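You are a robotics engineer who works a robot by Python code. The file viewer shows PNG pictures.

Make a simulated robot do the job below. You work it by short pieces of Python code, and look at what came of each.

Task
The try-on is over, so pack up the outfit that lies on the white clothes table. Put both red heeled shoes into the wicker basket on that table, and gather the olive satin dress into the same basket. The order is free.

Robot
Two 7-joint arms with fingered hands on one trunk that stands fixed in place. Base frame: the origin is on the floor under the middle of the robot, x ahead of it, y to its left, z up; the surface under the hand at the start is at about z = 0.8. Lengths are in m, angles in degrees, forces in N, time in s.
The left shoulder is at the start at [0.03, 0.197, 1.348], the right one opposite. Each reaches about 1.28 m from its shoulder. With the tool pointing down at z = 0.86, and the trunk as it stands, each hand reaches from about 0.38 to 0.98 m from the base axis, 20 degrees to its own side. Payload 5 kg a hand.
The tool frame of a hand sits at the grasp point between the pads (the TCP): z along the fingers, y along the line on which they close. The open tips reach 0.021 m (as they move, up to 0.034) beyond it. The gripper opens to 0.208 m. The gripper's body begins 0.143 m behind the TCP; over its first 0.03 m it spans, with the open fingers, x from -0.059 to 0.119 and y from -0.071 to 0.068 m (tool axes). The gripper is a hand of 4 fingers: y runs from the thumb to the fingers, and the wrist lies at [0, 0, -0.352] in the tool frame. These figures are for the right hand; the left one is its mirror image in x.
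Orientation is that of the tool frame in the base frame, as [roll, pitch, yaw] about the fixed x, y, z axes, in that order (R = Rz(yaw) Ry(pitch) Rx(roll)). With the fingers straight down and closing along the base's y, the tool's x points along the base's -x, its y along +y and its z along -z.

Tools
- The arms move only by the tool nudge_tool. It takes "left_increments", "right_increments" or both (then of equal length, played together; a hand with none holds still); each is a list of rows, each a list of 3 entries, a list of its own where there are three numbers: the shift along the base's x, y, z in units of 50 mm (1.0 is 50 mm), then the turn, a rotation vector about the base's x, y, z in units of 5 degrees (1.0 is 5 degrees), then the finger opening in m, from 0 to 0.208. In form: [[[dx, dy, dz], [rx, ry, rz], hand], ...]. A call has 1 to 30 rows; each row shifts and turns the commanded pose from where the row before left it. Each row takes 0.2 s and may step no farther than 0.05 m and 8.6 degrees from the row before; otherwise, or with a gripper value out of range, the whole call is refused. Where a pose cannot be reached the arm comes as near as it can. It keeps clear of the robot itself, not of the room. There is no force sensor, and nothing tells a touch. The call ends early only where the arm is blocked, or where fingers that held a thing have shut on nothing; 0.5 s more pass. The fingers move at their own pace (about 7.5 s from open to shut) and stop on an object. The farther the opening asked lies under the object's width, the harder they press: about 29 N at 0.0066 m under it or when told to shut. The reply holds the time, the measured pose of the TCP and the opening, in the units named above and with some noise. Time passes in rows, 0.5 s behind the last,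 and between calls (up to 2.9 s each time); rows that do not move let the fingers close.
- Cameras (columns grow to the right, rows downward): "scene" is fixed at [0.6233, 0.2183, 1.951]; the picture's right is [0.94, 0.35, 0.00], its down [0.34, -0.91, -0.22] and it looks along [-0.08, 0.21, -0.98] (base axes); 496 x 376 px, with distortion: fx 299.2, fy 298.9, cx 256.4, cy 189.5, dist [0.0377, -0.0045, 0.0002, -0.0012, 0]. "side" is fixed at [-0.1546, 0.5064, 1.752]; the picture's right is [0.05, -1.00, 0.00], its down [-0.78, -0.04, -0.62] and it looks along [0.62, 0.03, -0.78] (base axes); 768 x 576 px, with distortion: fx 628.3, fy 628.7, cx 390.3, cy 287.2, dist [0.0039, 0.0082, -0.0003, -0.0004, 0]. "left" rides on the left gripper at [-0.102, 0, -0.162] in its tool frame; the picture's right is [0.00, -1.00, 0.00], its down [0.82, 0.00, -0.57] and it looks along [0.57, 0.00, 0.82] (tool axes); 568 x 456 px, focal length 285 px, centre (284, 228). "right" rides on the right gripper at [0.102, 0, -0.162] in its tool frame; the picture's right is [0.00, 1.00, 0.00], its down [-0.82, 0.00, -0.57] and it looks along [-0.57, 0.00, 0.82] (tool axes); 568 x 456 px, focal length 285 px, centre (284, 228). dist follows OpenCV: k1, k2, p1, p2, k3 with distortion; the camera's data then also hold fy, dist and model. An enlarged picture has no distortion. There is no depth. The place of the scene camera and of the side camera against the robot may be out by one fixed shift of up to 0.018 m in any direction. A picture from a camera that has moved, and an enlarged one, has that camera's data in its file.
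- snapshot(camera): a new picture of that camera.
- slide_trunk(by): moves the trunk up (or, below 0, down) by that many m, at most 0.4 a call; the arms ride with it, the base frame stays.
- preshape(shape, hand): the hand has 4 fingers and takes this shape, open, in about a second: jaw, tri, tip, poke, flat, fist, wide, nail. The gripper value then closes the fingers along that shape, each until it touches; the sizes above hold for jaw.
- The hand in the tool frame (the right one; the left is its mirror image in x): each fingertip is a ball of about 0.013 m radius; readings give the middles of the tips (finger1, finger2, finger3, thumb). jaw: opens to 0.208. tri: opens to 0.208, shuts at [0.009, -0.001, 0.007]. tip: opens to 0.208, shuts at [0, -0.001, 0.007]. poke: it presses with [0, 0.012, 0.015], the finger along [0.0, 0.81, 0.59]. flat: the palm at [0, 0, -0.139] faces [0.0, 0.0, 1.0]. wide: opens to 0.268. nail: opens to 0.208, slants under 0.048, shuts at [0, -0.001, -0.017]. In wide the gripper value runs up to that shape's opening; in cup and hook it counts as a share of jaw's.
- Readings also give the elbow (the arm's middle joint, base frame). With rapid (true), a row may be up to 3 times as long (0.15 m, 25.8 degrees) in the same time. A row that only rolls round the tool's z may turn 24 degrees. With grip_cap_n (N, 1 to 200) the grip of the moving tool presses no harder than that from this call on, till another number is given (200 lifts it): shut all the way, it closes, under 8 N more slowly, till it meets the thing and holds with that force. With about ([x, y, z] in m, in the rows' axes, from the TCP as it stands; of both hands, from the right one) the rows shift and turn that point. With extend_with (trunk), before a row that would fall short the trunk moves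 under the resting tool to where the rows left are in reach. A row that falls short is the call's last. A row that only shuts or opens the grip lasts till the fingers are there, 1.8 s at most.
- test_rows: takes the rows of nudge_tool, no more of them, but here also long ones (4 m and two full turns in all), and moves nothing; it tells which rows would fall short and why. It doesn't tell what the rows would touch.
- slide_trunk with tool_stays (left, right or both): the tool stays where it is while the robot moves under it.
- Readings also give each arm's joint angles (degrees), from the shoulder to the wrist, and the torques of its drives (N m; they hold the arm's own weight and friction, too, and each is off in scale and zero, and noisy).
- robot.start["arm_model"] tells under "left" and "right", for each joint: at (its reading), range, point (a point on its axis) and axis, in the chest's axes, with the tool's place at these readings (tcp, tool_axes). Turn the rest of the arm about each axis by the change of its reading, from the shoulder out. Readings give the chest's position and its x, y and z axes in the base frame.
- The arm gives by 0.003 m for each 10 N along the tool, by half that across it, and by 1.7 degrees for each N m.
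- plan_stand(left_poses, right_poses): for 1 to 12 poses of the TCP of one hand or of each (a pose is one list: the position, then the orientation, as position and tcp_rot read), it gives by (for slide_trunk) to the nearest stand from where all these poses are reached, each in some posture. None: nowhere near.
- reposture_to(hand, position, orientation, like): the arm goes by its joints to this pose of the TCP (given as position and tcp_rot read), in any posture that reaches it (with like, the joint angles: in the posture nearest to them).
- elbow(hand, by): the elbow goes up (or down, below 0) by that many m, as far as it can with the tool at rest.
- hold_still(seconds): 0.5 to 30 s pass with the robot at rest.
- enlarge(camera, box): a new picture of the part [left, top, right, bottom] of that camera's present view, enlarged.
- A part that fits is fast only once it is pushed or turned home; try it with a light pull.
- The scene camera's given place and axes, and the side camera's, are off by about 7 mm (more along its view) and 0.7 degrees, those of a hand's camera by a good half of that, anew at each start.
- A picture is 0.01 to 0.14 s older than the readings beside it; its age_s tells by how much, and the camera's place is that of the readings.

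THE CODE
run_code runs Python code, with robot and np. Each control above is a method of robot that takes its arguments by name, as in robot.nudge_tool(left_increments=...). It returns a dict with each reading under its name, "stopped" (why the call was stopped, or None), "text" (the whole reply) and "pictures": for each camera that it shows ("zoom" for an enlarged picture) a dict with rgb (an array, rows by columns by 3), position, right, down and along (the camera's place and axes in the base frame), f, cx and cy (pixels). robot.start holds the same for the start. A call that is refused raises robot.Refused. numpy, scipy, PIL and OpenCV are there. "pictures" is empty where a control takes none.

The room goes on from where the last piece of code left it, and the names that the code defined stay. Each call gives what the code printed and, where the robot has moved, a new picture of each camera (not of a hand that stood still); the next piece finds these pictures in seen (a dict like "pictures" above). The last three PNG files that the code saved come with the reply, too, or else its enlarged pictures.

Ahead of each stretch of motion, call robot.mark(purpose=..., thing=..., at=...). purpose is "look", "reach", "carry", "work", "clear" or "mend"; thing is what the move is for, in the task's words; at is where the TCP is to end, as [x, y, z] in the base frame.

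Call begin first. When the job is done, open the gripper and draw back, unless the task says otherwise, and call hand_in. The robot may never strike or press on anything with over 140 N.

Request:
begin()

```text
The code runs in /workdir/runs/start0.
t: 0.0
left_position: [0.2089, 0.735, 1.1537]
left_tcp_rot: [-179.9, -0.1, -180.0]
left_gripper_width: 0.2079
left_shape: jaw
left_fingertips: [[-0.0372, 0.1167, 0.0081], [-0.0003, 0.1168, 0.0074], [0.0371, 0.1174, 0.0077], [0.0006, -0.1199, 0.0057]]
left_joint angles: [47.8, 1.8, -21.2, 112.4, -8.7, 47.4, 26.0]
left_joint torques: [-4.34, -36.46, 2.61, -17.66, -0.06, 0.04, 0.22]
left_elbow: [0.0574, 0.4076, 1.7782]
right_position: [0.7502, 0.0621, 1.1581]
right_tcp_rot: [-179.9, 0.0, -180.0]
right_gripper_width: 0.2079
right_shape: jaw
right_fingertips: [[0.0376, 0.1157, 0.0093], [-0.0002, 0.1159, 0.0091], [-0.0367, 0.1163, 0.009], [-0.0003, -0.1185, 0.0062]]
right_joint angles: [-21.0, 48.7, 2.6, 75.9, -22.5, 65.1, -55.8]
right_joint torques: [-19.05, -55.37, 4.4, -18.42, -0.1, 0.35, -0.59]
right_elbow: [0.3923, -0.1616, 1.664]
trunk travel left (down, up): [-0.2, 0.29]
chest position: [0.0035, 0.0035, 1.3462]
chest axes: [[1.0, 0.0002, -0.0029], [-0.0002, 1.0, -0.0025], [0.0029, 0.0025, 1.0]]
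at 0 s; pictures: scene, right, left, side
```

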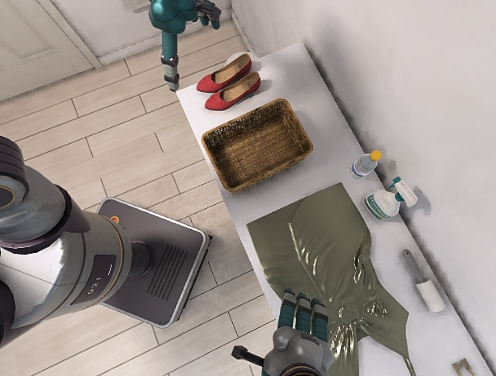

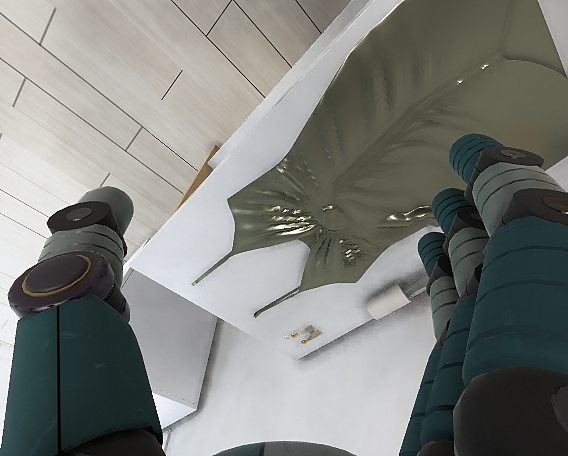

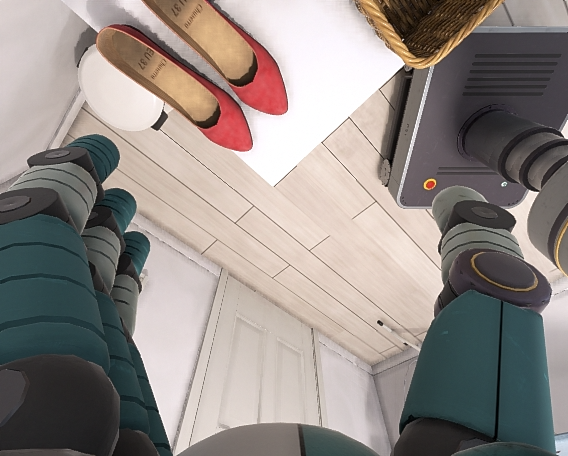

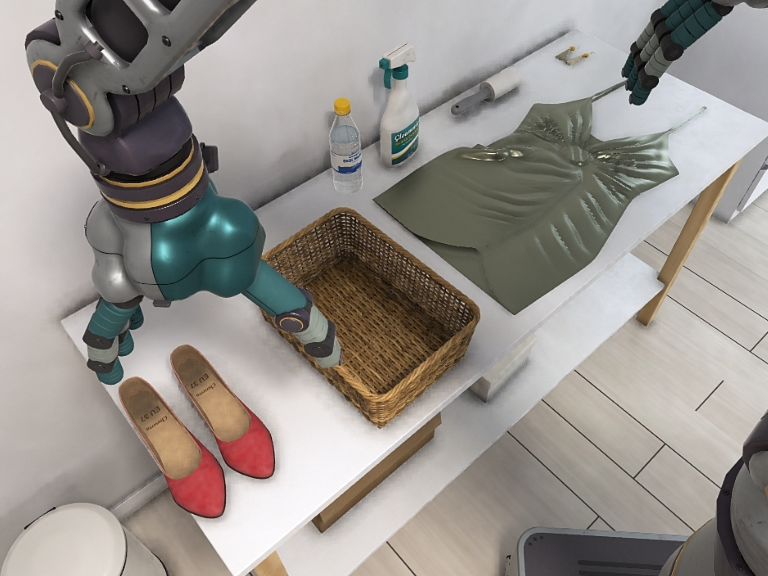

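```python
import numpy as np, cv2
from PIL import Image
S=robot.start
print(S.keys())
for k,p in S['pictures'].items():
    print(k,{a:b for a,b in p.items() if a!='rgb'})
print(S['arm_model'])
z1=robot.enlarge(camera='side',box=[90,320,310,540])
z2=robot.enlarge(camera='scene',box=[170,30,330,200])
z3=robot.enlarge(camera='side',box=[240,190,500,440])
print(z1['text'])
for z in (z1,z2,z3):
    print({a:b for a,b in z['pictures']['zoom'].items() if a!='rgb'}, z['pictures']['zoom']['rgb'].shape)
```

```text
dict_keys(['stopped', 'text', 't', 'left_position', 'left_tcp_rot', 'left_gripper_width', 'left_shape', 'left_fingertips', 'left_joint angles', 'left_joint torques', 'left_elbow', 'right_position', 'right_tcp_rot', 'right_gripper_width', 'right_shape', 'right_fingertips', 'right_joint angles', 'right_joint torques', 'right_elbow', 'trunk travel left (down, up)', 'chest position', 'chest axes', 'pictures', 'arm_model'])
scene {'position': array([0.6233, 0.2183, 1.951 ]), 'right': array([0.9372, 0.3489, 0.    ]), 'down': array([ 0.3403, -0.914 , -0.2209]), 'along': array([-0.0771,  0.207 , -0.9753]), 'f': 299.2, 'cx': 256.4, 'cy': 189.5, 'fy': 298.9, 'dist': array([ 0.0377, -0.0045,  0.0002, -0.0012,  0.    ]), 'model': 'radial', 'age_s': 0.026}
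right {'position': array([0.6483, 0.0632, 1.3201]), 'right': array([ 0.0038,  1.    , -0.0017]), 'down': array([ 0.8208, -0.0021,  0.5712]), 'along': array([ 0.5712, -0.0036, -0.8208]), 'f': 284.8, 'cx': 284.0, 'cy': 228.0, 'age_s': 0.018}
left {'position': array([0.3097, 0.7335, 1.3176]), 'right': array([ 3.3e-03, -1.0e+00,  8.0e-04]), 'down': array([-0.8197, -0.0023,  0.5728]), 'along': array([-0.5728, -0.0026, -0.8197]), 'f': 284.8, 'cx': 284.0, 'cy': 228.0, 'age_s': 0.026}
side {'position': array([-0.1546,  0.5064,  1.752 ]), 'right': array([ 0.0538, -0.9986,  0.    ]), 'down': array([-0.7808, -0.0421, -0.6233]), 'along': array([ 0.6224,  0.0335, -0.782 ]), 'f': 628.3, 'cx': 390.3, 'cy': 287.2, 'fy': 628.7, 'dist': array([ 0.0039,  0.0082, -0.0003, -0.0004,  0.    ]), 'model': 'radial', 'age_s': 0.024}
{'left': {'at': [47.82, 1.78, -21.17, 112.39, -8.69, 47.38, 25.95], 'range': [[-129.0, 129.0], [-84.0, 118.0], [-147.0, 147.0], [2.0, 147.0], [-164.0, 164.0], [-115.0, 115.0], [-172.0, 172.0]], 'point': [[0.0265, 0.1329, -0.1651], [0.026, 0.1935, 0.0023], [0.0286, 0.2455, 0.136], [0.0502, 0.4041, 0.4333], [0.1028, 0.5266, 0.3697], [0.2004, 0.7261, 0.1676], [0.2008, 0.7264, 0.0976]], 'axis': [[-0.0028, 0.3406, 0.9402], [-0.7404, 0.6313, -0.2309], [-0.0181, -0.362, -0.932], [-0.9331, 0.341, -0.1143], [-0.3253, -0.6642, 0.6731], [-0.8992, 0.4376, -0.0026], [-0.0048, -0.0039, 1.0]], 'slides': [False, False, False, False, False, False, False], 'tcp': [0.2021, 0.7275, -0.1846], 'tool_axes': [[-1.0, 0.0, -0.0048], [0.0, 1.0, 0.0039], [0.0048, 0.0039, -1.0]]}, 'right': {'at': [-21.04, 48.74, 2.56, 75.89, -22.52, 65.12, -55.84], 'range': [[-129.0, 129.0], [-84.0, 118.0], [-147.0, 147.0], [2.0, 147.0], [-164.0, 164.0], [-115.0, 115.0], [-172.0, 172.0]], 'point': [[0.0265, -0.1388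, -0.1658], [0.026, -0.2002, 0.0013], [0.1264, -0.1965, 0.1038], [0.3866, -0.1655, 0.3168], [0.5159, -0.0977, 0.2944], [0.742, 0.0557, 0.1699], [0.7424, 0.056, 0.0999]], 'axis': [[0.0028, 0.3452, -0.9385], [-0.36, 0.8759, 0.3212], [0.6995, 0.0257, 0.7142], [-0.3872, 0.8535, 0.3486], [0.753, 0.511, -0.4146], [-0.5615, 0.8275, 0.0001], [0.0056, 0.0039, -1.0]], 'slides': [False, False, False, False, False, False, False], 'tcp': [0.744, 0.0571, -0.1822], 'tool_axes': [[-1.0, 0.0001, -0.0056], [0.0, 1.0, 0.0039], [0.0056, 0.0039, -1.0]]}}
2.62 times; it has an f, cx and cy of its own
{'position': array([-0.1546,  0.5064,  1.752 ]), 'right': array([ 0.0538, -0.9986,  0.    ]), 'down': array([-0.7808, -0.0421, -0.6233]), 'along': array([ 0.6224,  0.0335, -0.782 ]), 'f': 1647.3, 'cx': 881.9, 'cy': -86.0, 'age_s': 0.024} (576, 768, 3)
{'position': array([0.6233, 0.2183, 1.951 ]), 'right': array([0.9372, 0.3489, 0.    ]), 'down': array([ 0.3403, -0.914 , -0.2209]), 'along': array([-0.0771,  0.207 , -0.9753]), 'f': 665.7, 'cx': 261.9, 'cy': 351.6, 'age_s': 0.026} (375, 496, 3)
{'position': array([-0.1546,  0.5064,  1.752 ]), 'right': array([ 0.0538, -0.9986,  0.    ]), 'down': array([-0.7808, -0.0421, -0.6233]), 'along': array([ 0.6224,  0.0335, -0.782 ]), 'f': 1449.0, 'cx': 430.6, 'cy': 223.8, 'age_s': 0.024} (576, 768, 3)
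at 0 s; pictures: 002_zoom.png, 003_zoom.png, 004_zoom.png
```

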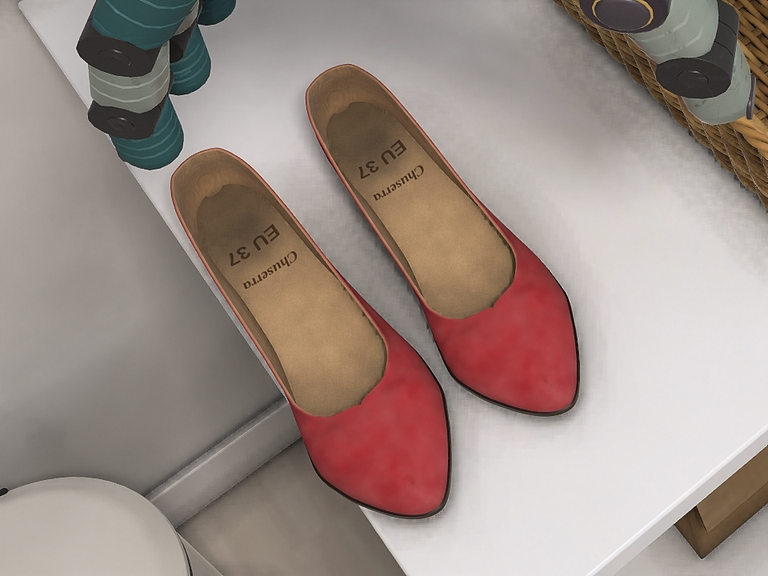

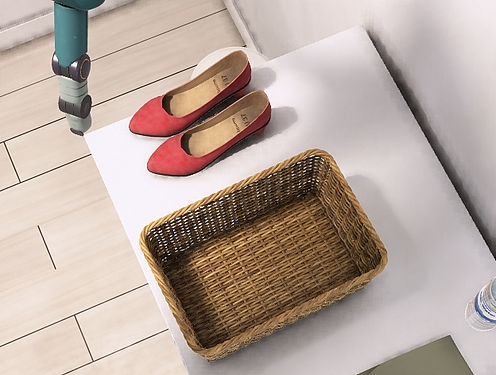

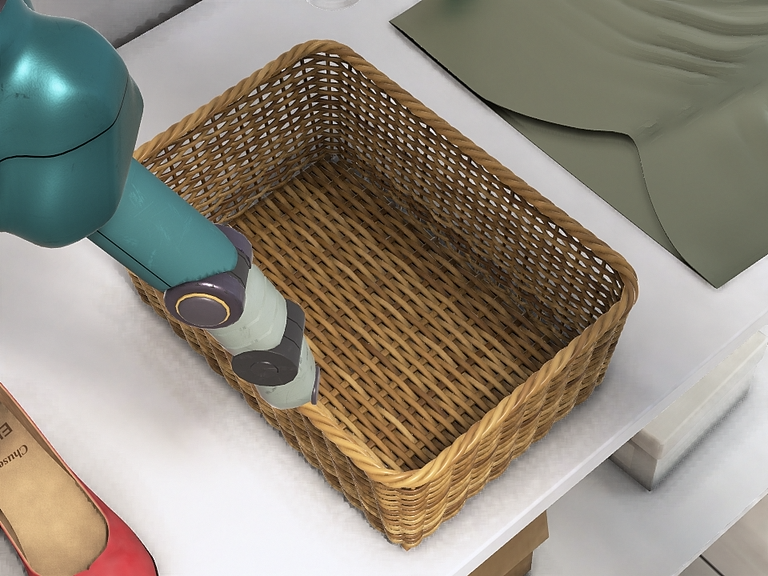

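```python
P=S['pictures']
Z1,Z2,Z3=[z['pictures']['zoom'] for z in (z1,z2,z3)]
def ray(p,u,v):
    f=p['f'];fy=p.get('fy',f)
    if 'dist' in p:
        K=np.array([[f,0,p['cx']],[0,fy,p['cy']],[0,0,1]])
        x,y=cv2.undistortPoints(np.array([[[u,v]]],float),K,np.array(p['dist'],float))[0,0]
    else: x,y=(u-p['cx'])/f,(v-p['cy'])/fy
    d=x*np.array(p['right'])+y*np.array(p['down'])+np.array(p['along'])
    return np.array(p['position']),d/np.linalg.norm(d)
def tri(*obs):
    A=np.zeros((3,3));b=np.zeros(3);rs=[ray(*o) for o in obs]
    for o,d in rs:
        M=np.eye(3)-np.outer(d,d);A+=M;b+=M@o
    X=np.linalg.solve(A,b)
    return X.round(4),[round(float(np.linalg.norm(np.cross(X-o,d))),4) for o,d in rs]
def onz(p,u,v,z):
    o,d=ray(p,u,v);return (o+d*(z-o[2])/d[2]).round(4)
def proj(p,X):
    q=np.array(X)-p['position'];c=np.array([q@p['right'],q@p['down'],q@p['along']])
    x,y=c[0]/c[2],c[1]/c[2]
    if 'dist' in p:
        k1,k2,p1,p2,k3=p['dist'];r=x*x+y*y;s=1+k1*r+k2*r*r
        x,y=x*s+2*p1*x*y+p2*(r+2*x*x),y*s+p1*(r+2*y*y)+2*p2*x*y
    return np.array([p['f']*x+p['cx'],p.get('fy',p['f'])*y+p['cy']])
print('table corner near-left',tri((P['scene'],176,91),(P['left'],274,186),(P['side'],238,579)))
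print('table corner near-left',tri((Z2,84,134),(P['left'],274,186)))
print('table corner far-left',tri((Z2,362,25),(P['side'],61,321)))
print('table corner far right',tri((P['right'],298,359),(P['side'],575,30)))
print('toe A(outer)',tri((Z2,129,127),(P['left'],251,149),(Z1,432,513)))
print('toe B',tri((Z2,147,168),(P['left'],286,113),(Z1,565,410)))
print('heel A',tri((Z2,244,54),(P['left'],99,33),(Z1,195,153)))
print('heel B',tri((Z2,265,93),(Z1,328,70)))
print('basket rim corners')
print(tri((Z2,385,263),(Z3,325,44)))
print(tri((Z2,203,354),(Z3,633,283)))
print(tri((Z2,143,234),(Z3,405,482)))
print(onz(Z2,324,152,0.92))
print('dress hem',tri((P['scene'],342,183),(Z3,390,21)),tri((P['scene'],247,223),(Z3,717,287)))
print('strap',tri((P['right'],193,284),(P['side'],704,107)))
print('dress pts',tri((P['right'],227,199),(P['side'],678,174)),tri((P['right'],356,282),(P['side'],534,104),(P['scene'],409,313)))
z4=robot.enlarge(camera='side',box=[360,40,720,320])
z5=robot.enlarge(camera='scene',box=[230,170,496,376])
Z4,Z5=[z['pictures']['zoom'] for z in (z4,z5)]
z6=robot.enlarge(camera='left',box=[70,0,330,200]);Z6=z6['pictures']['zoom']
```

```text
table corner near-left (array([0.0622, 0.7426, 0.8056]), [0.0047, 0.012, 0.0103])
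table corner near-left (array([0.0498, 0.7526, 0.7844]), [0.006, 0.006])
table corner far-left (array([0.487 , 1.1505, 0.8063]), [0.002, 0.002])
table corner far right (array([1.4379, 0.101 , 0.8651]), [0.0082, 0.0082])
toe A(outer) (array([0.1419, 0.7823, 0.8187]), [0.0053, 0.0119, 0.0074])
toe B (array([0.2042, 0.7192, 0.8134]), [0.0061, 0.0144, 0.009])
heel A (array([0.314 , 0.9426, 0.9082]), [0.0066, 0.0124, 0.0071])
heel B (array([0.3818, 0.8781, 0.904 ]), [0.0032, 0.0032])
basket rim corners
(array([0.6774, 0.6383, 0.9341]), [0.0026, 0.0026])
(array([0.4564, 0.3979, 0.9279]), [0.0016, 0.0016])
(array([0.2905, 0.5493, 0.9301]), [0.0029, 0.0029])
[0.5193 0.8008 0.92  ]
dress hem (array([0.838 , 0.6001, 0.8089]), [0.0024, 0.0024]) (array([0.5434, 0.3194, 0.8122]), [0.0059, 0.0059])
strap (array([ 1.0827, -0.1319,  0.8975]), [0.0028, 0.0028])
dress pts (array([ 0.9049, -0.0484,  0.8528]), [0.0041, 0.0041]) (array([1.176 , 0.2312, 0.8217]), [0.016, 0.0073, 0.0116])
at 0 s; pictures: 005_zoom.png, 006_zoom.png, 007_zoom.png
```

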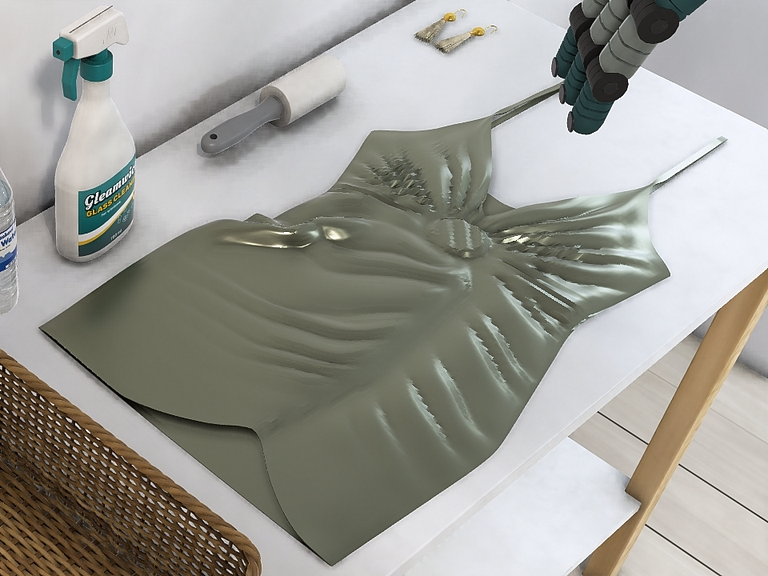

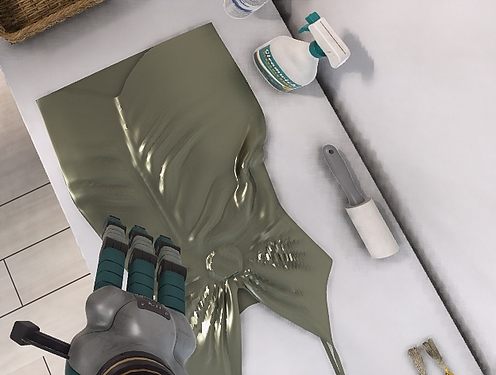

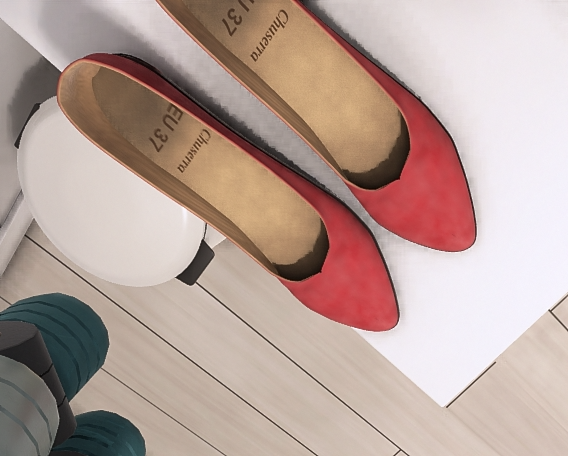

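```python
def zoom(cam,u,v,h=24):
    return robot.enlarge(camera=cam,box=[int(u-h),int(v-h),int(u+h),int(v+h)])['pictures']['zoom']
def save(p,name,grid=True,scale=1):
    im=np.array(p['rgb'] if isinstance(p,dict) else p).astype(np.uint8).copy()
    if scale!=1: im=cv2.resize(im,None,fx=scale,fy=scale,interpolation=cv2.INTER_CUBIC)
    Image.fromarray(im).save(name)
Za=robot.enlarge(camera='scene',box=[185,48,268,112])['pictures']['zoom']
save(Za,'a.png',scale=2)
Zb=robot.enlarge(camera='left',box=[90,0,300,168])['pictures']['zoom']
save(Zb,'b.png',scale=2)
Zc=robot.enlarge(camera='right',box=[120,150,420,380])['pictures']['zoom']
save(Zc,'c.png',scale=2)
```

```text
at 0 s; pictures: a.png, b.png, c.png
```

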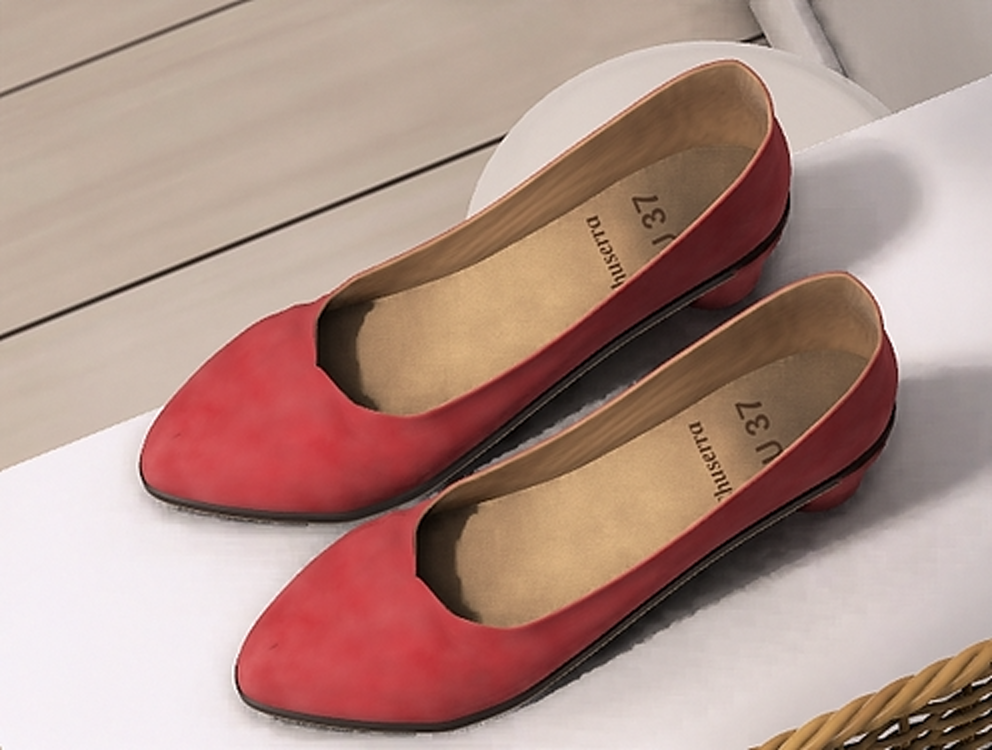

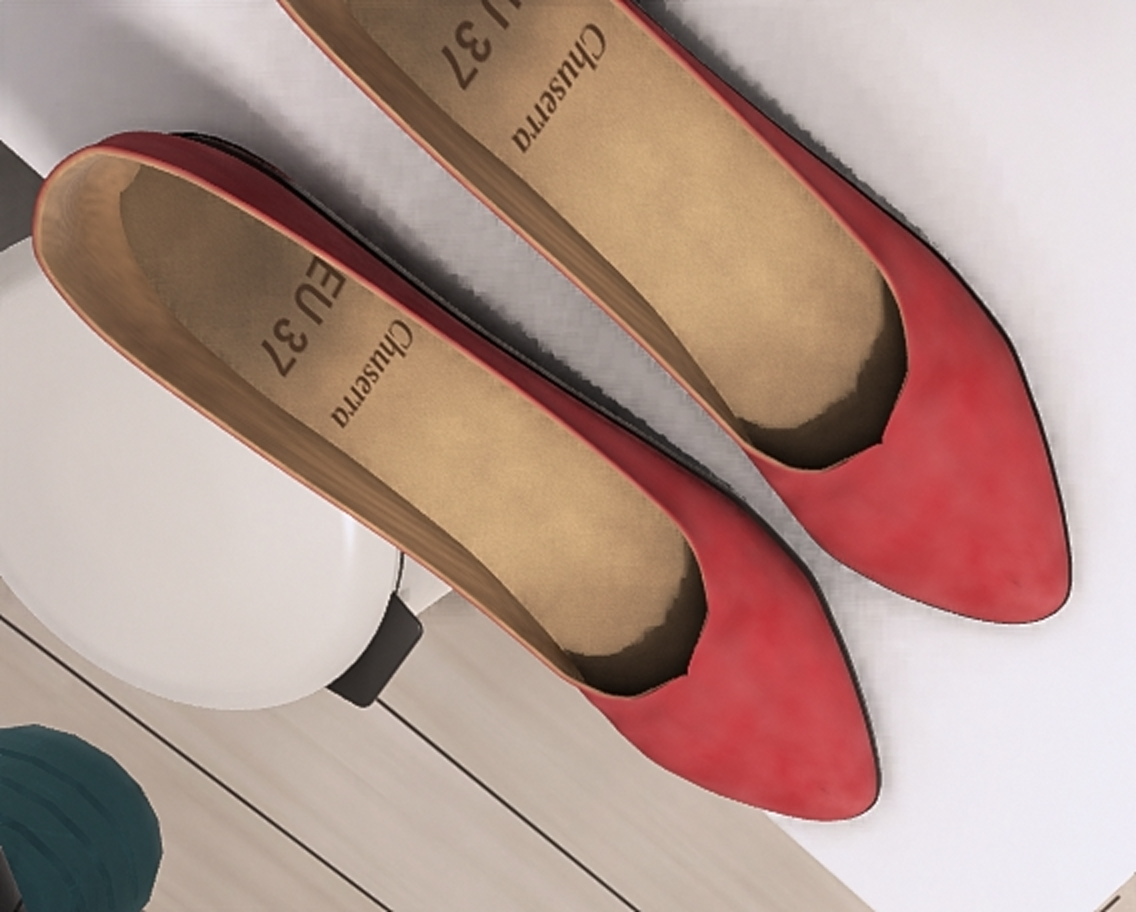

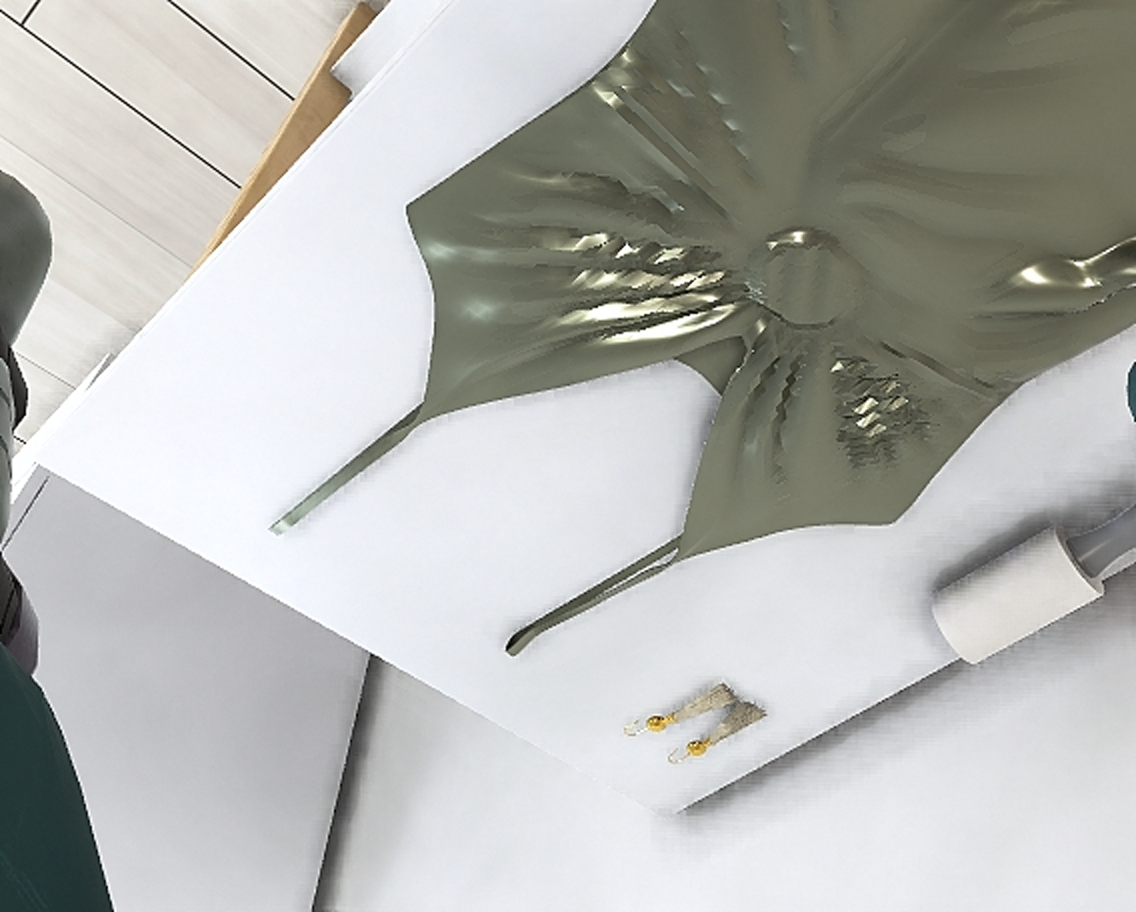

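```python
from scipy.optimize import least_squares
from scipy.spatial.transform import Rotation as Ro
h=lambda u,v:((u-.5)/2,(v-.5)/2)
F={
'notchA':[('scene',Za,*h(317,366)),('left',Zb,*h(687,674)),('side',Z1,361,404)],
'notchB':[('scene',Za,*h(416,575)),('left',Zb,*h(882,443)),('side',Z1,492,306)],
'3A':[('scene',Za,*h(655,219)),('left',Zb,*h(291,339)),('side',Z1,249,251)],
'3B':[('scene',Za,*h(755,428)),('left',Zb,*h(475,47)),('side',Z1,375,165)],
'aA':[('scene',Za,*h(591,223)),('left',Zb,*h(340,419)),('side',Z1,247,285)],
'aB':[('scene',Za,*h(696,428)),('left',Zb,*h(521,143)),('side',Z1,376,197)],
'T_nl':[('scene',Z2,84,134),('left',Z6,445,407)],
'T_fl':[('scene',Z2,362,25),('side',P['side'],61,321)],
'T_fr':[('right',Zc,*h(676,814)),('side',P['side'],575,30)],
'D_hemF':[('scene',Z5,211,22),('side',Z4,39,327)],
'D_hemN':[('scene',Z5,36,99),('side',Z4,332,566)],
'D_armF':[('scene',Z5,333,260),('side',Z4,372,131),('right',Zc,*h(894,523))],
'D_armN':[('side',Z4,670,275),('right',Zc,*h(407,206))],
'D_strapN':[('side',Z4,724,139),('right',Zc,*h(275,530))],
'D_bead1':[('side',Z4,450,17),('right',Zc,*h(697,747))],
'D_bead2':[('side',Z4,478,32),('right',Zc,*h(656,723))],
'hole':[('side',Z4,213,137),('scene',Z5,331,151)],
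'hemnotch':[('side',Z4,257,430),('scene',Z5,117,98),('right',P['right'],503,57)],
}
cams=['scene','side','left','right'];names=list(F)
def corr(p,c):
    # c: shift and turn in the camera's own axes
    A=np.array([p['right'],p['down'],p['along']],float).T
    B=A@Ro.from_rotvec(c[3:]).as_matrix()
    q=dict(p);q['position']=np.array(p['position'])+A@c[:3];q['right'],q['down'],q['along']=B.T
    return q
X0=np.array([tri(*[o[1:] for o in F[n]])[0] for n in names])
def axes(p): return np.array([p['right'],p['down'],p['along']],float).T
def res(x):
    C=x[:24].reshape(4,6);sh=x[24:27];zt=x[27];X=x[28:].reshape(-1,3);r=[]
    for i,c in enumerate(cams):
        if i<2: r+=list((axes(P[c])@C[i,:3]-sh)/0.005)+list(C[i,3:]/np.radians(0.5))
        else: r+=list(C[i,:3]/0.0025)+list(C[i,3:]/np.radians(0.3))
    r+=list(sh/0.008)+[(zt-0.8)/0.02]
    for n,Xi in zip(names,X):
        for c,p,u,v in F[n]:
            s=max(0.7,p['f']*0.001)
            r+=list((proj(corr(p,C[cams.index(c)]),Xi)-[u,v])/s)
        if n[:2]=='T_': r.append((Xi[2]-zt)/0.001)
        if n[:2]=='D_': r.append((Xi[2]-zt-0.004)/0.002)
    return np.array(r)
sol=least_squares(res,np.r_[np.zeros(27),0.8,X0.ravel()])
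C=sol.x[:24].reshape(4,6);zt=sol.x[27]
print(sol.cost,zt,sol.x[24:27]);print(C[:,:3].round(4),np.degrees(C[:,3:]).round(2))
cov=np.linalg.inv(sol.jac.T@sol.jac);print('sd zt',cov[27,27]**.5)
XX=dict(zip(names,sol.x[28:].reshape(-1,3)))
for n in names: print(n,XX[n].round(4))
cc=lambda cam,p:corr(p,C[cams.index(cam)])
d=XX['T_fl']-XX['T_nl'];print(np.degrees(np.arctan2(d[1],d[0])),np.linalg.norm(d))
d=XX['T_fr']-XX['T_fl'];print(np.degrees(np.arctan2(d[1],d[0])),np.linalg.norm(d))
```

```text
17.801815606341655 0.8007283639711014 [-0.01126903  0.00618374 -0.00077136]
[[-0.0104 -0.0107  0.0055]
 [-0.0082  0.0092 -0.0088]
 [ 0.0004 -0.0002 -0.0007]
 [-0.0002  0.0002  0.0006]] [[ 0.32  0.09 -0.21]
 [-0.25 -0.63 -0.16]
 [-0.07 -0.18  0.37]
 [-0.25  0.06 -0.23]]
sd zt 0.0038606132344910955
notchA [0.1802 0.8439 0.8326]
notchB [0.2439 0.7798 0.8347]
3A [0.2703 0.9379 0.8364]
3B [0.3328 0.8745 0.8363]
aA [0.25   0.9321 0.8317]
aB [0.3133 0.8684 0.8324]
T_nl [0.0503 0.7542 0.8011]
T_fl [0.4689 1.1738 0.8004]
T_fr [1.5403 0.1071 0.8013]
D_hemF [0.8197 0.6213 0.8048]
D_hemN [0.5275 0.3338 0.8047]
D_armF [1.182  0.2457 0.8037]
D_armN [ 0.9374 -0.0553  0.8049]
D_strapN [ 1.1885 -0.1738  0.8044]
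D_bead1 [1.4381 0.1228 0.8044]
D_bead2 [1.4063 0.0893 0.8039]
hole [1.1119 0.441  0.8385]
hemnotch [0.6846 0.397  0.8093]
45.07351718982334 0.5926883884748945
-44.876829226414245 1.5118846974263636
at 0 s; pictures: none, as the robot has not moved
```

```python
eU=np.array([1,1,0])/2**.5; eV=np.array([-1,1,0])/2**.5; eZ=np.array([0,0,1.])
W=lambda u,v,z:u*eU+v*eV+z*eZ
T=lambda X:np.array([np.dot(X,eU),np.dot(X,eV),X[2]]).round(4)
def projN(p,X):
    q=X-p['position'];z=q@p['along'];x=(q@p['right'])/z;y=(q@p['down'])/z
    if 'dist' in p:
        k1,k2,p1,p2,k3=p['dist'];r=x*x+y*y;s=1+k1*r+k2*r*r
        x,y=x*s+2*p1*x*y+p2*(r+2*x*x),y*s+p1*(r+2*y*y)+2*p2*x*y
    a=p['f']*x+p['cx'];b=p.get('fy',p['f'])*y+p['cy']
    a=np.where(z>0,a,-9);return a,b
def top(p,z,ur,vr,ppm=2000,step=0.05):
    # up = +u, right = -v
    us=np.arange(ur[1],ur[0],-1/ppm);vs=np.arange(vr[1],vr[0],-1/ppm)
    V,U=np.meshgrid(vs,us);X=U[...,None]*eU+V[...,None]*eV+z*eZ
    a,b=projN(p,X)
    im=cv2.remap(np.array(p['rgb']).astype(np.uint8),a.astype(np.float32),b.astype(np.float32),cv2.INTER_CUBIC)
    ov=im.copy()
    for u in np.arange(np.ceil(ur[0]/step)*step,ur[1],step):
        y=int(round((ur[1]-u)*ppm));cv2.line(ov,(0,y),(im.shape[1],y),(0,120,255),1);cv2.putText(ov,'%.2f'%u,(2,y-2),0,.4,(0,0,255),1)
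    for v in np.arange(np.ceil(vr[0]/step)*step,vr[1],step):
        x=int(round((vr[1]-v)*ppm));cv2.line(ov,(x,0),(x,im.shape[0]),(0,120,255),1);cv2.putText(ov,'%.2f'%v,(x+2,12),0,.4,(0,0,255),1)
    return cv2.addWeighted(im,.4,ov,.6,0)
for n in names: print(n,T(XX[n]))
print('heelA',T(tri((cc('scene',Za),*h(757,72)),(cc('left',Zb),*h(55,175)),(cc('side',Z1),193,155))[0]))
print('heelB',T(tri((cc('scene',Za),*h(868,287)),(cc('side',Z1),327,70))[0]))
print('toeA',T(onz(cc('left',Zb),*h(868,812),0.812)),'toeB',T(onz(cc('left',Zb),*h(1060,612),0.812)))
for a,b in [((385,263),(325,44)),((203,354),(633,283)),((143,234),(405,482))]:
    print('rim',T(tri((cc('scene',Z2),*a),(cc('side',Z3),*b))[0]))
save(np.hstack([top(cc(c,p),0.865,(0.62,0.95),(0.3,0.55)) for c,p in (('left',Z6),('side',Z1),('scene',Za))]),'a.png')
save(np.hstack([top(cc(c,p),0.925,(0.53,1.0),(-0.1,0.3),1500) for c,p in (('side',Z3),('scene',Z2))]),'b.png')
save(np.vstack([top(cc(c,P[c]),0.803,(0.5,1.22),(-1.05,0.55),800,0.1) for c in ('side','scene')]),'c.png')
```

```text
notchA [0.7242 0.4693 0.8326]
notchB [0.7239 0.3789 0.8347]
3A [0.8543 0.472  0.8364]
3B [0.8537 0.383  0.8363]
aA [0.8359 0.4823 0.8317]
aB [0.8355 0.3925 0.8324]
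T_nl [0.5689 0.4977 0.8011]
T_fl [1.1616 0.4985 0.8004]
T_fr [ 1.1648 -1.0134  0.8013]
D_hemF [ 1.0189 -0.1403  0.8048]
D_hemN [ 0.609  -0.1369  0.8047]
D_armF [ 1.0095 -0.6621  0.8037]
D_armN [ 0.6237 -0.702   0.8049]
D_strapN [ 0.7176 -0.9633  0.8044]
D_bead1 [ 1.1038 -0.93    0.8044]
D_bead2 [ 1.0575 -0.9312  0.8039]
hole [ 1.098  -0.4744  0.8385]
hemnotch [ 0.7648 -0.2034  0.8093]
heelA [0.8941 0.4648 0.896 ]
heelB [0.8938 0.377  0.8972]
toeA [0.653 0.47  0.812] toeB [0.6524 0.3792 0.812 ]
rim [ 0.9341 -0.0042  0.9264]
rim [ 0.6054 -0.02    0.9216]
rim [0.5938 0.2051 0.9247]
at 0 s; pictures: a.png, b.png, c.png
```

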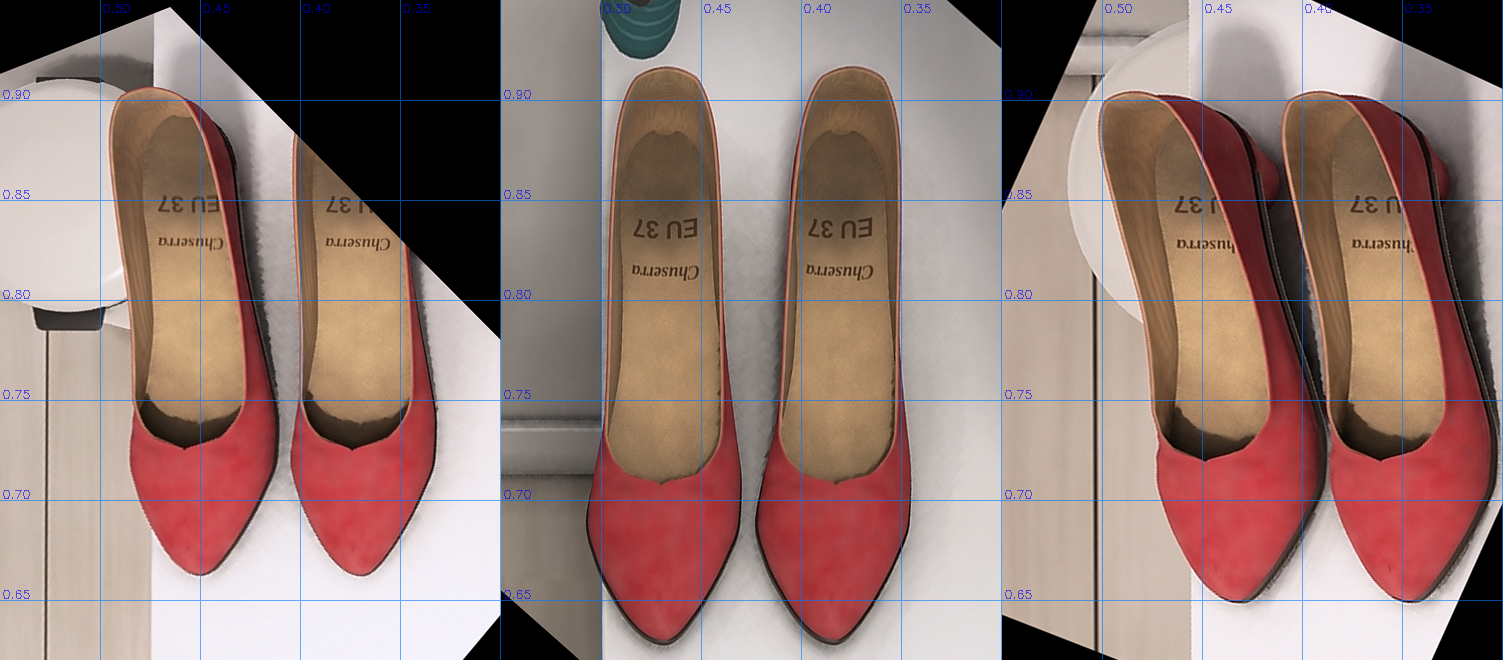

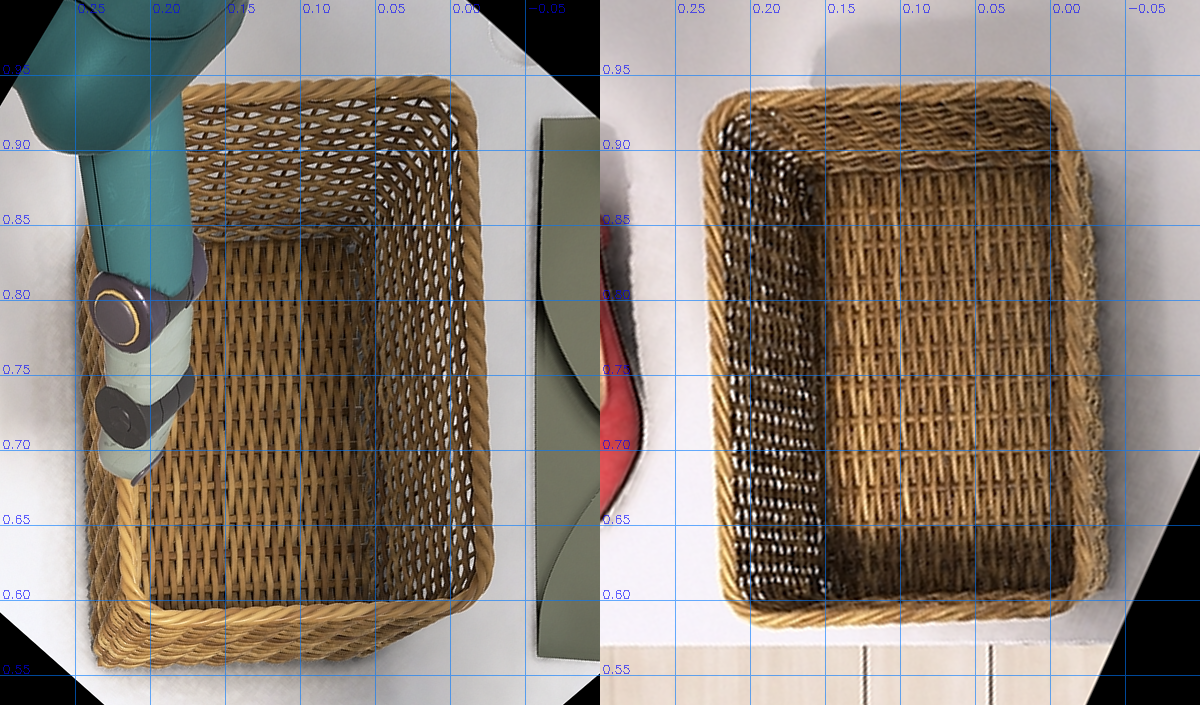

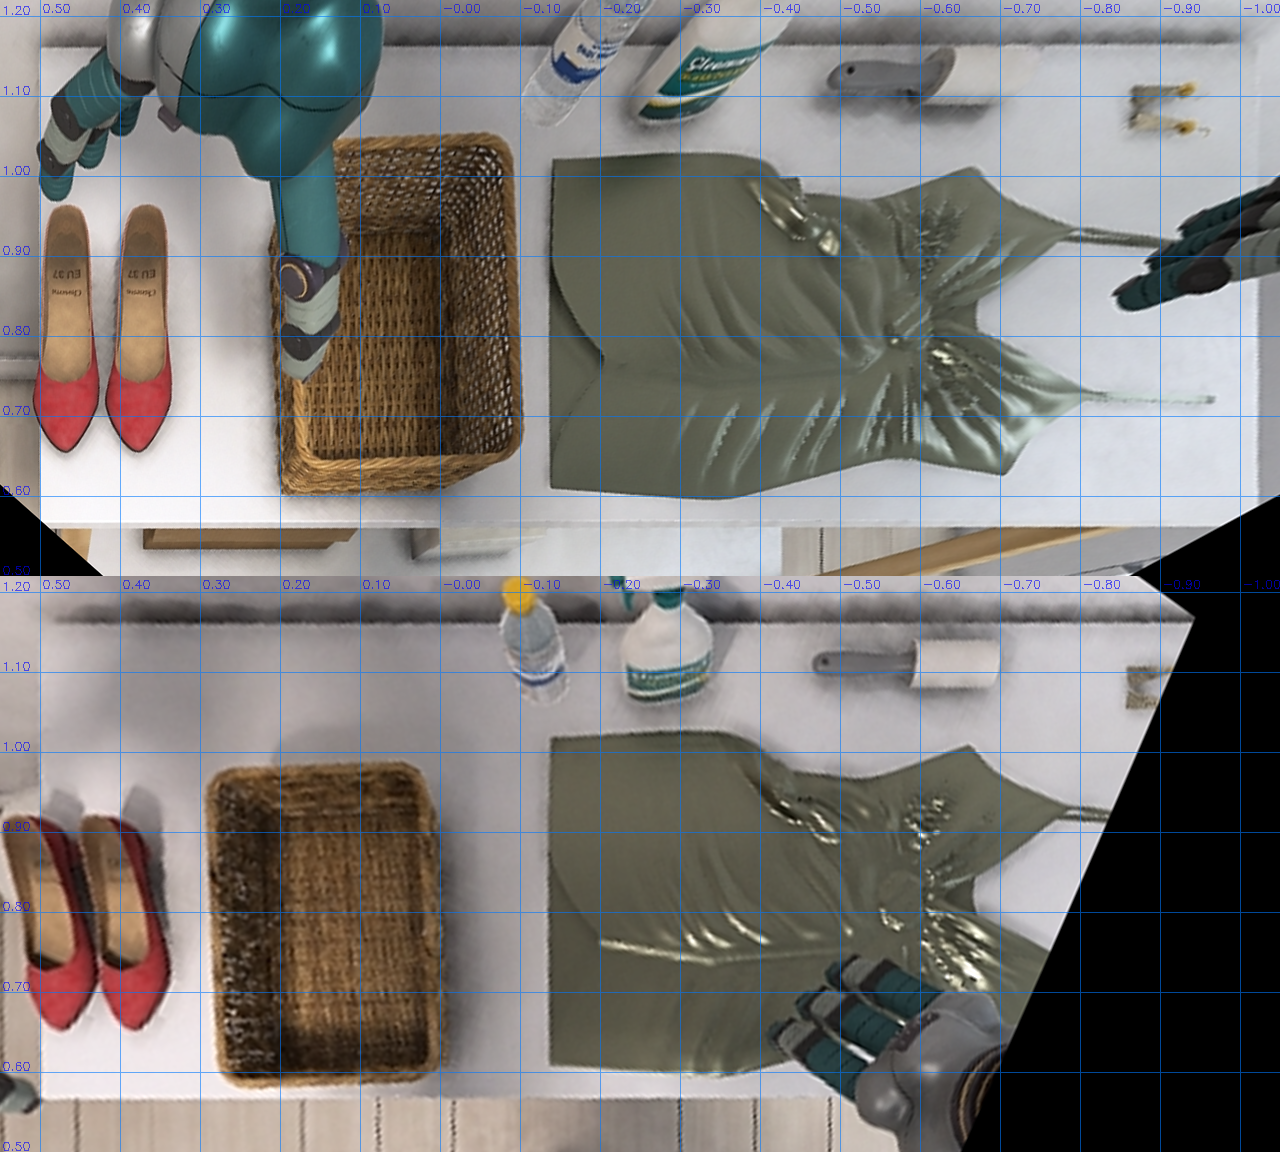

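```python
def onv(p,a,b,v):
    o,d=ray(p,a,b);return T(o+d*(v-o@eV)/(d@eV))
pa=cc('scene',Za)
print('collar A',[onv(pa,*h(a,b),0.441)[[0,2]] for a,b in [(440,405),(500,375),(560,333),(620,285),(680,235),(740,178)]])
print('sole A',[onv(pa,*h(a,b),v)[[0,2]] for a,b,v in [(380,513,.428),(480,450,.431),(560,392,.437),(640,330,.441),(720,280,.441)]])
R0=Ro.from_euler('xyz',[180,0,180],degrees=True)
def ori(yaw=45,pitch=0,lean=0):
    # pitch>0: wrist leans toward -u ; lean>0: wrist leans toward +v
    return Ro.from_rotvec(-np.radians(lean)*eU)*Ro.from_rotvec(-np.radians(pitch)*eV)*Ro.from_euler('z',yaw,degrees=True)*R0
print(T(-ori(45,10,5).as_matrix()[:,2]))
last=dict(S)
from scipy.interpolate import PchipInterpolator
def pose(hand):
    return np.array(last[hand+'_position']),Ro.from_euler('xyz',last[hand+'_tcp_rot'],degrees=True)
grip={'left':0.208,'right':0.208}
def rows_for(hand,wps,n=None,speed=0.03,start=None,g0=None):
    """wps: list of (pos, rot or None, opening or None); one smooth path through them"""
    p0,r0=start or pose(hand);ps=[p0];rs=[r0];gs=[grip[hand] if g0 is None else g0]
    for p,r,g in wps:
        ps.append(np.array(p,float));rs.append(rs[-1] if r is None else r);gs.append(gs[-1] if g is None else g)
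    s=[0]
    for i in range(1,len(ps)):
        s.append(s[-1]+max(np.linalg.norm(ps[i]-ps[i-1]),np.degrees((rs[i]*rs[i-1].inv()).magnitude())*0.005,1e-4))
    s=np.array(s)
    if n is None: n=int(min(30,max(3,np.ceil(s[-1]/speed)+2)))
    B=np.array([eU,eV,eZ])
    fp=PchipInterpolator(s,np.array(ps)@B.T);fr=PchipInterpolator(s,np.array([(r*r0.inv()).as_rotvec() for r in rs]))
    k=np.arange(n)+.5;w=np.minimum(1,np.minimum(k,n-k)/2.5);t=np.r_[0,np.cumsum(w)]/w.sum()*s[-1];t[-1]=s[-1]
    Pp=fp(t)@B;Rr=Ro.from_rotvec(fr(t));rows=[]
    for i in range(n):
        j=min(len(gs)-1,int(np.searchsorted(s,t[i+1]-1e-9)))
        rows.append([((Pp[i+1]-Pp[i])/0.05).tolist(),(np.degrees((Rr[i+1]*Rr[i].inv()).as_rotvec())/5).tolist(),float(gs[j])])
    return rows
def show(r,hand):
    print('t',r['t'],'stopped',r['stopped'],'uvz',T(np.array(r[hand+'_position'])),r[hand+'_tcp_rot'],'w',r[hand+'_gripper_width'])
    print(' tips',r[hand+'_fingertips']);print(' q',r[hand+'_joint angles'],'tau',r[hand+'_joint torques'],'elbow',r[hand+'_elbow'])
def run(hand,rows,**kw):
    r=robot.nudge_tool(**{hand+'_increments':rows},**kw);last.update(r);grip[hand]=rows[-1][2];show(r,hand);return r
def go(hand,wps,n=None,speed=0.03,**kw): return run(hand,rows_for(hand,wps,n,speed),**kw)
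RA=ori(45,10)
rows=rows_for('left',[(W(0.795,0.471,0.94),RA,0.07),(W(0.808,0.471,0.853),RA,None),(W(0.80,0.467,1.03),RA,None),(W(0.80,0.06,1.03),RA,None),(W(0.81,0.06,0.86),RA,None)],n=30)
print(robot.test_rows(left_increments=rows)['text'])
```

```text
collar A [array([0.7578, 0.8272]), array([0.7813, 0.8306]), array([0.8052, 0.8409]), array([0.8291, 0.8544]), array([0.8526, 0.8687]), array([0.8758, 0.8865])]
sole A [array([0.7255, 0.7985]), array([0.7668, 0.8074]), array([0.8012, 0.8131]), array([0.8349, 0.8244]), array([0.8665, 0.8348])]
[-0.1736  0.0858  0.9811]
every row is in reach
left fingertips at the last pose, as now bent (base frame): [[0.473, 0.721, 0.862], [0.447, 0.696, 0.856], [0.422, 0.67, 0.849], [0.615, 0.528, 0.857]]
at 0 s; pictures: scene, side
```

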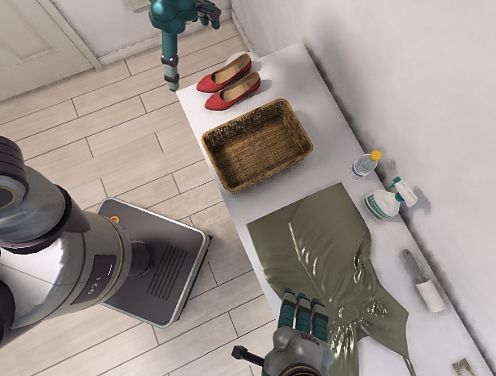

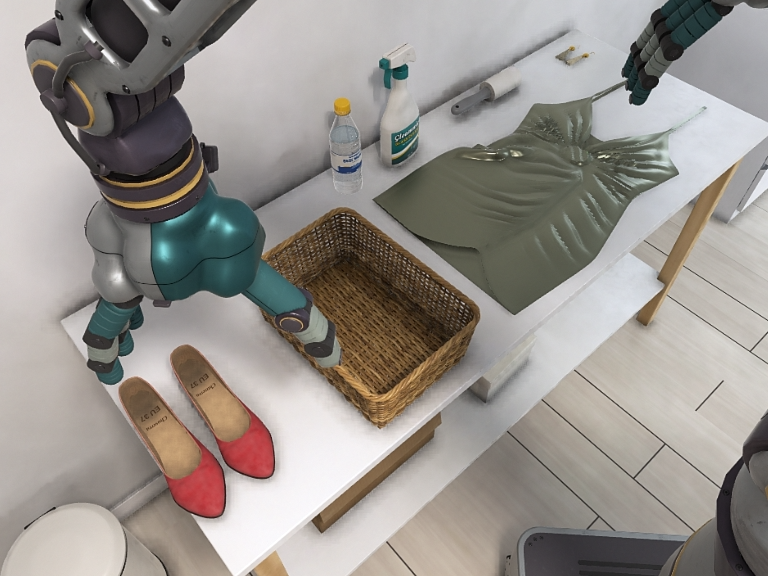

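```python
RA=ori(45,14)
robot.mark(purpose='reach',thing='outer red heeled shoe',at=W(0.808,0.469,0.848).tolist())
r=go('left',[(W(0.765,0.465,1.0),RA,0.07),(W(0.79,0.471,0.92),RA,0.07)],n=22)
```

```text
t 5.5 stopped None uvz [0.7871 0.4696 0.9227] [-180.0, 14.0, -135.1] w 0.0696
 tips [[-0.0374, 0.048, 0.0086], [0.0004, 0.0479, 0.0081], [0.0367, 0.0477, 0.0079], [-0.0001, -0.0504, 0.0063]]
 q [66.6, 29.6, -15.0, 102.2, 33.4, 20.3, 26.8] tau [-5.38, -53.13, -1.47, -13.95, 0.48, -0.42, 0.25] elbow [0.1287, 0.572, 1.6305]
at 5 s; pictures: scene, left, side
```

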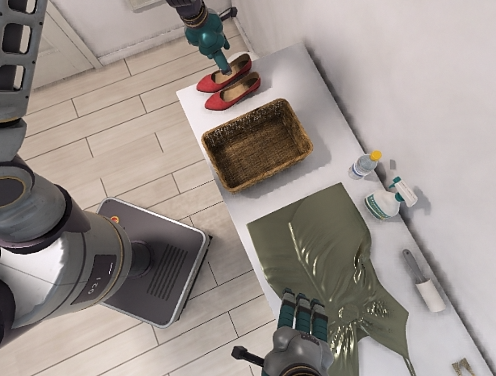

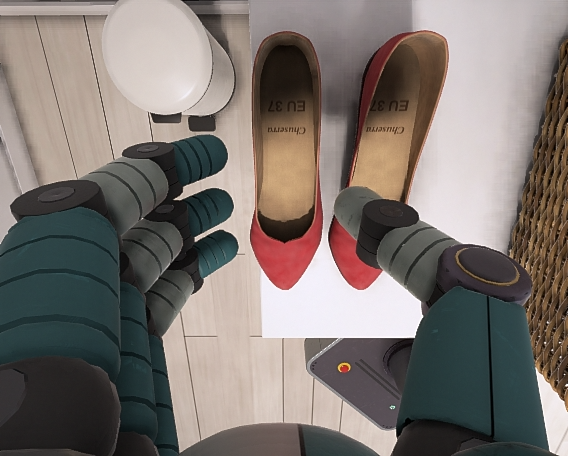

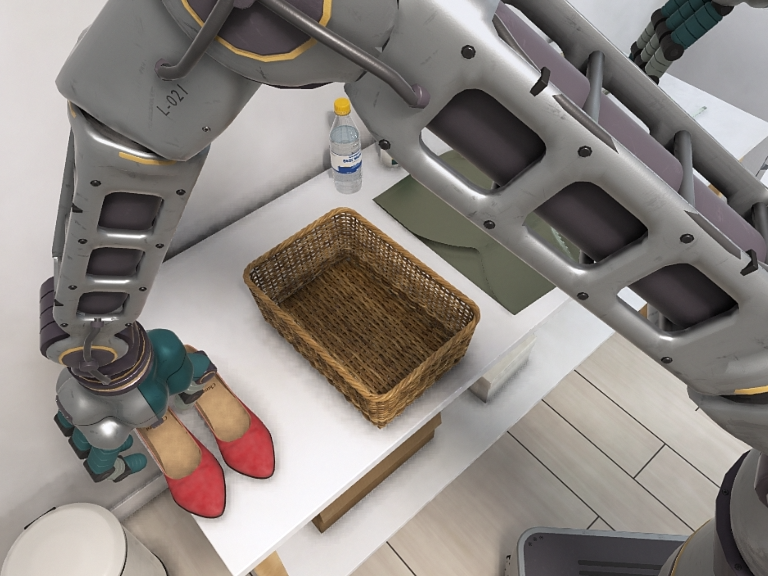

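```python
L1=seen['left'];side1=seen['side']
def totool(hand,X):
    p,R=pose(hand);return R.inv().apply(np.array(X)-p)
def ontoolx(hand,pic,a,b,x):
    o,d=ray(pic,a,b);p,R=pose(hand);o=R.inv().apply(o-p);d=R.inv().apply(d);return (o+d*(x-o[0])/d[0]).round(4)
pl=cc('left',L1)
for n,a,b,x in [('thumb tip',354,207,0),('thumb distal',392,209,-.015),('thumb mid',486,263,-.018),('f tip',207,155,-.037),('f distal',148,149,-.051),('f mid',57,193,-.053)]:
    print(n,ontoolx('left',pl,a,b,x))
Zl=robot.enlarge(camera='left',box=[150,20,470,300])['pictures']['zoom'];save(Zl,'a.png',scale=2)
Zs=robot.enlarge(camera='side',box=[40,310,290,530])['pictures']['zoom'];save(Zs,'b.png')
save(top(cc('left',Zl),0.845,(0.62,0.95),(0.3,0.55),3000,0.025),'c.png')
```

```text
thumb tip [ 0.     -0.0499  0.0105]
thumb distal [-0.015  -0.0648 -0.0174]
thumb mid [-0.018  -0.0895 -0.0686]
f tip [-0.037   0.0487  0.0143]
f distal [-0.051   0.0717 -0.0141]
f mid [-0.053   0.0843 -0.0675]
at 5 s; pictures: a.png, b.png, c.png
```

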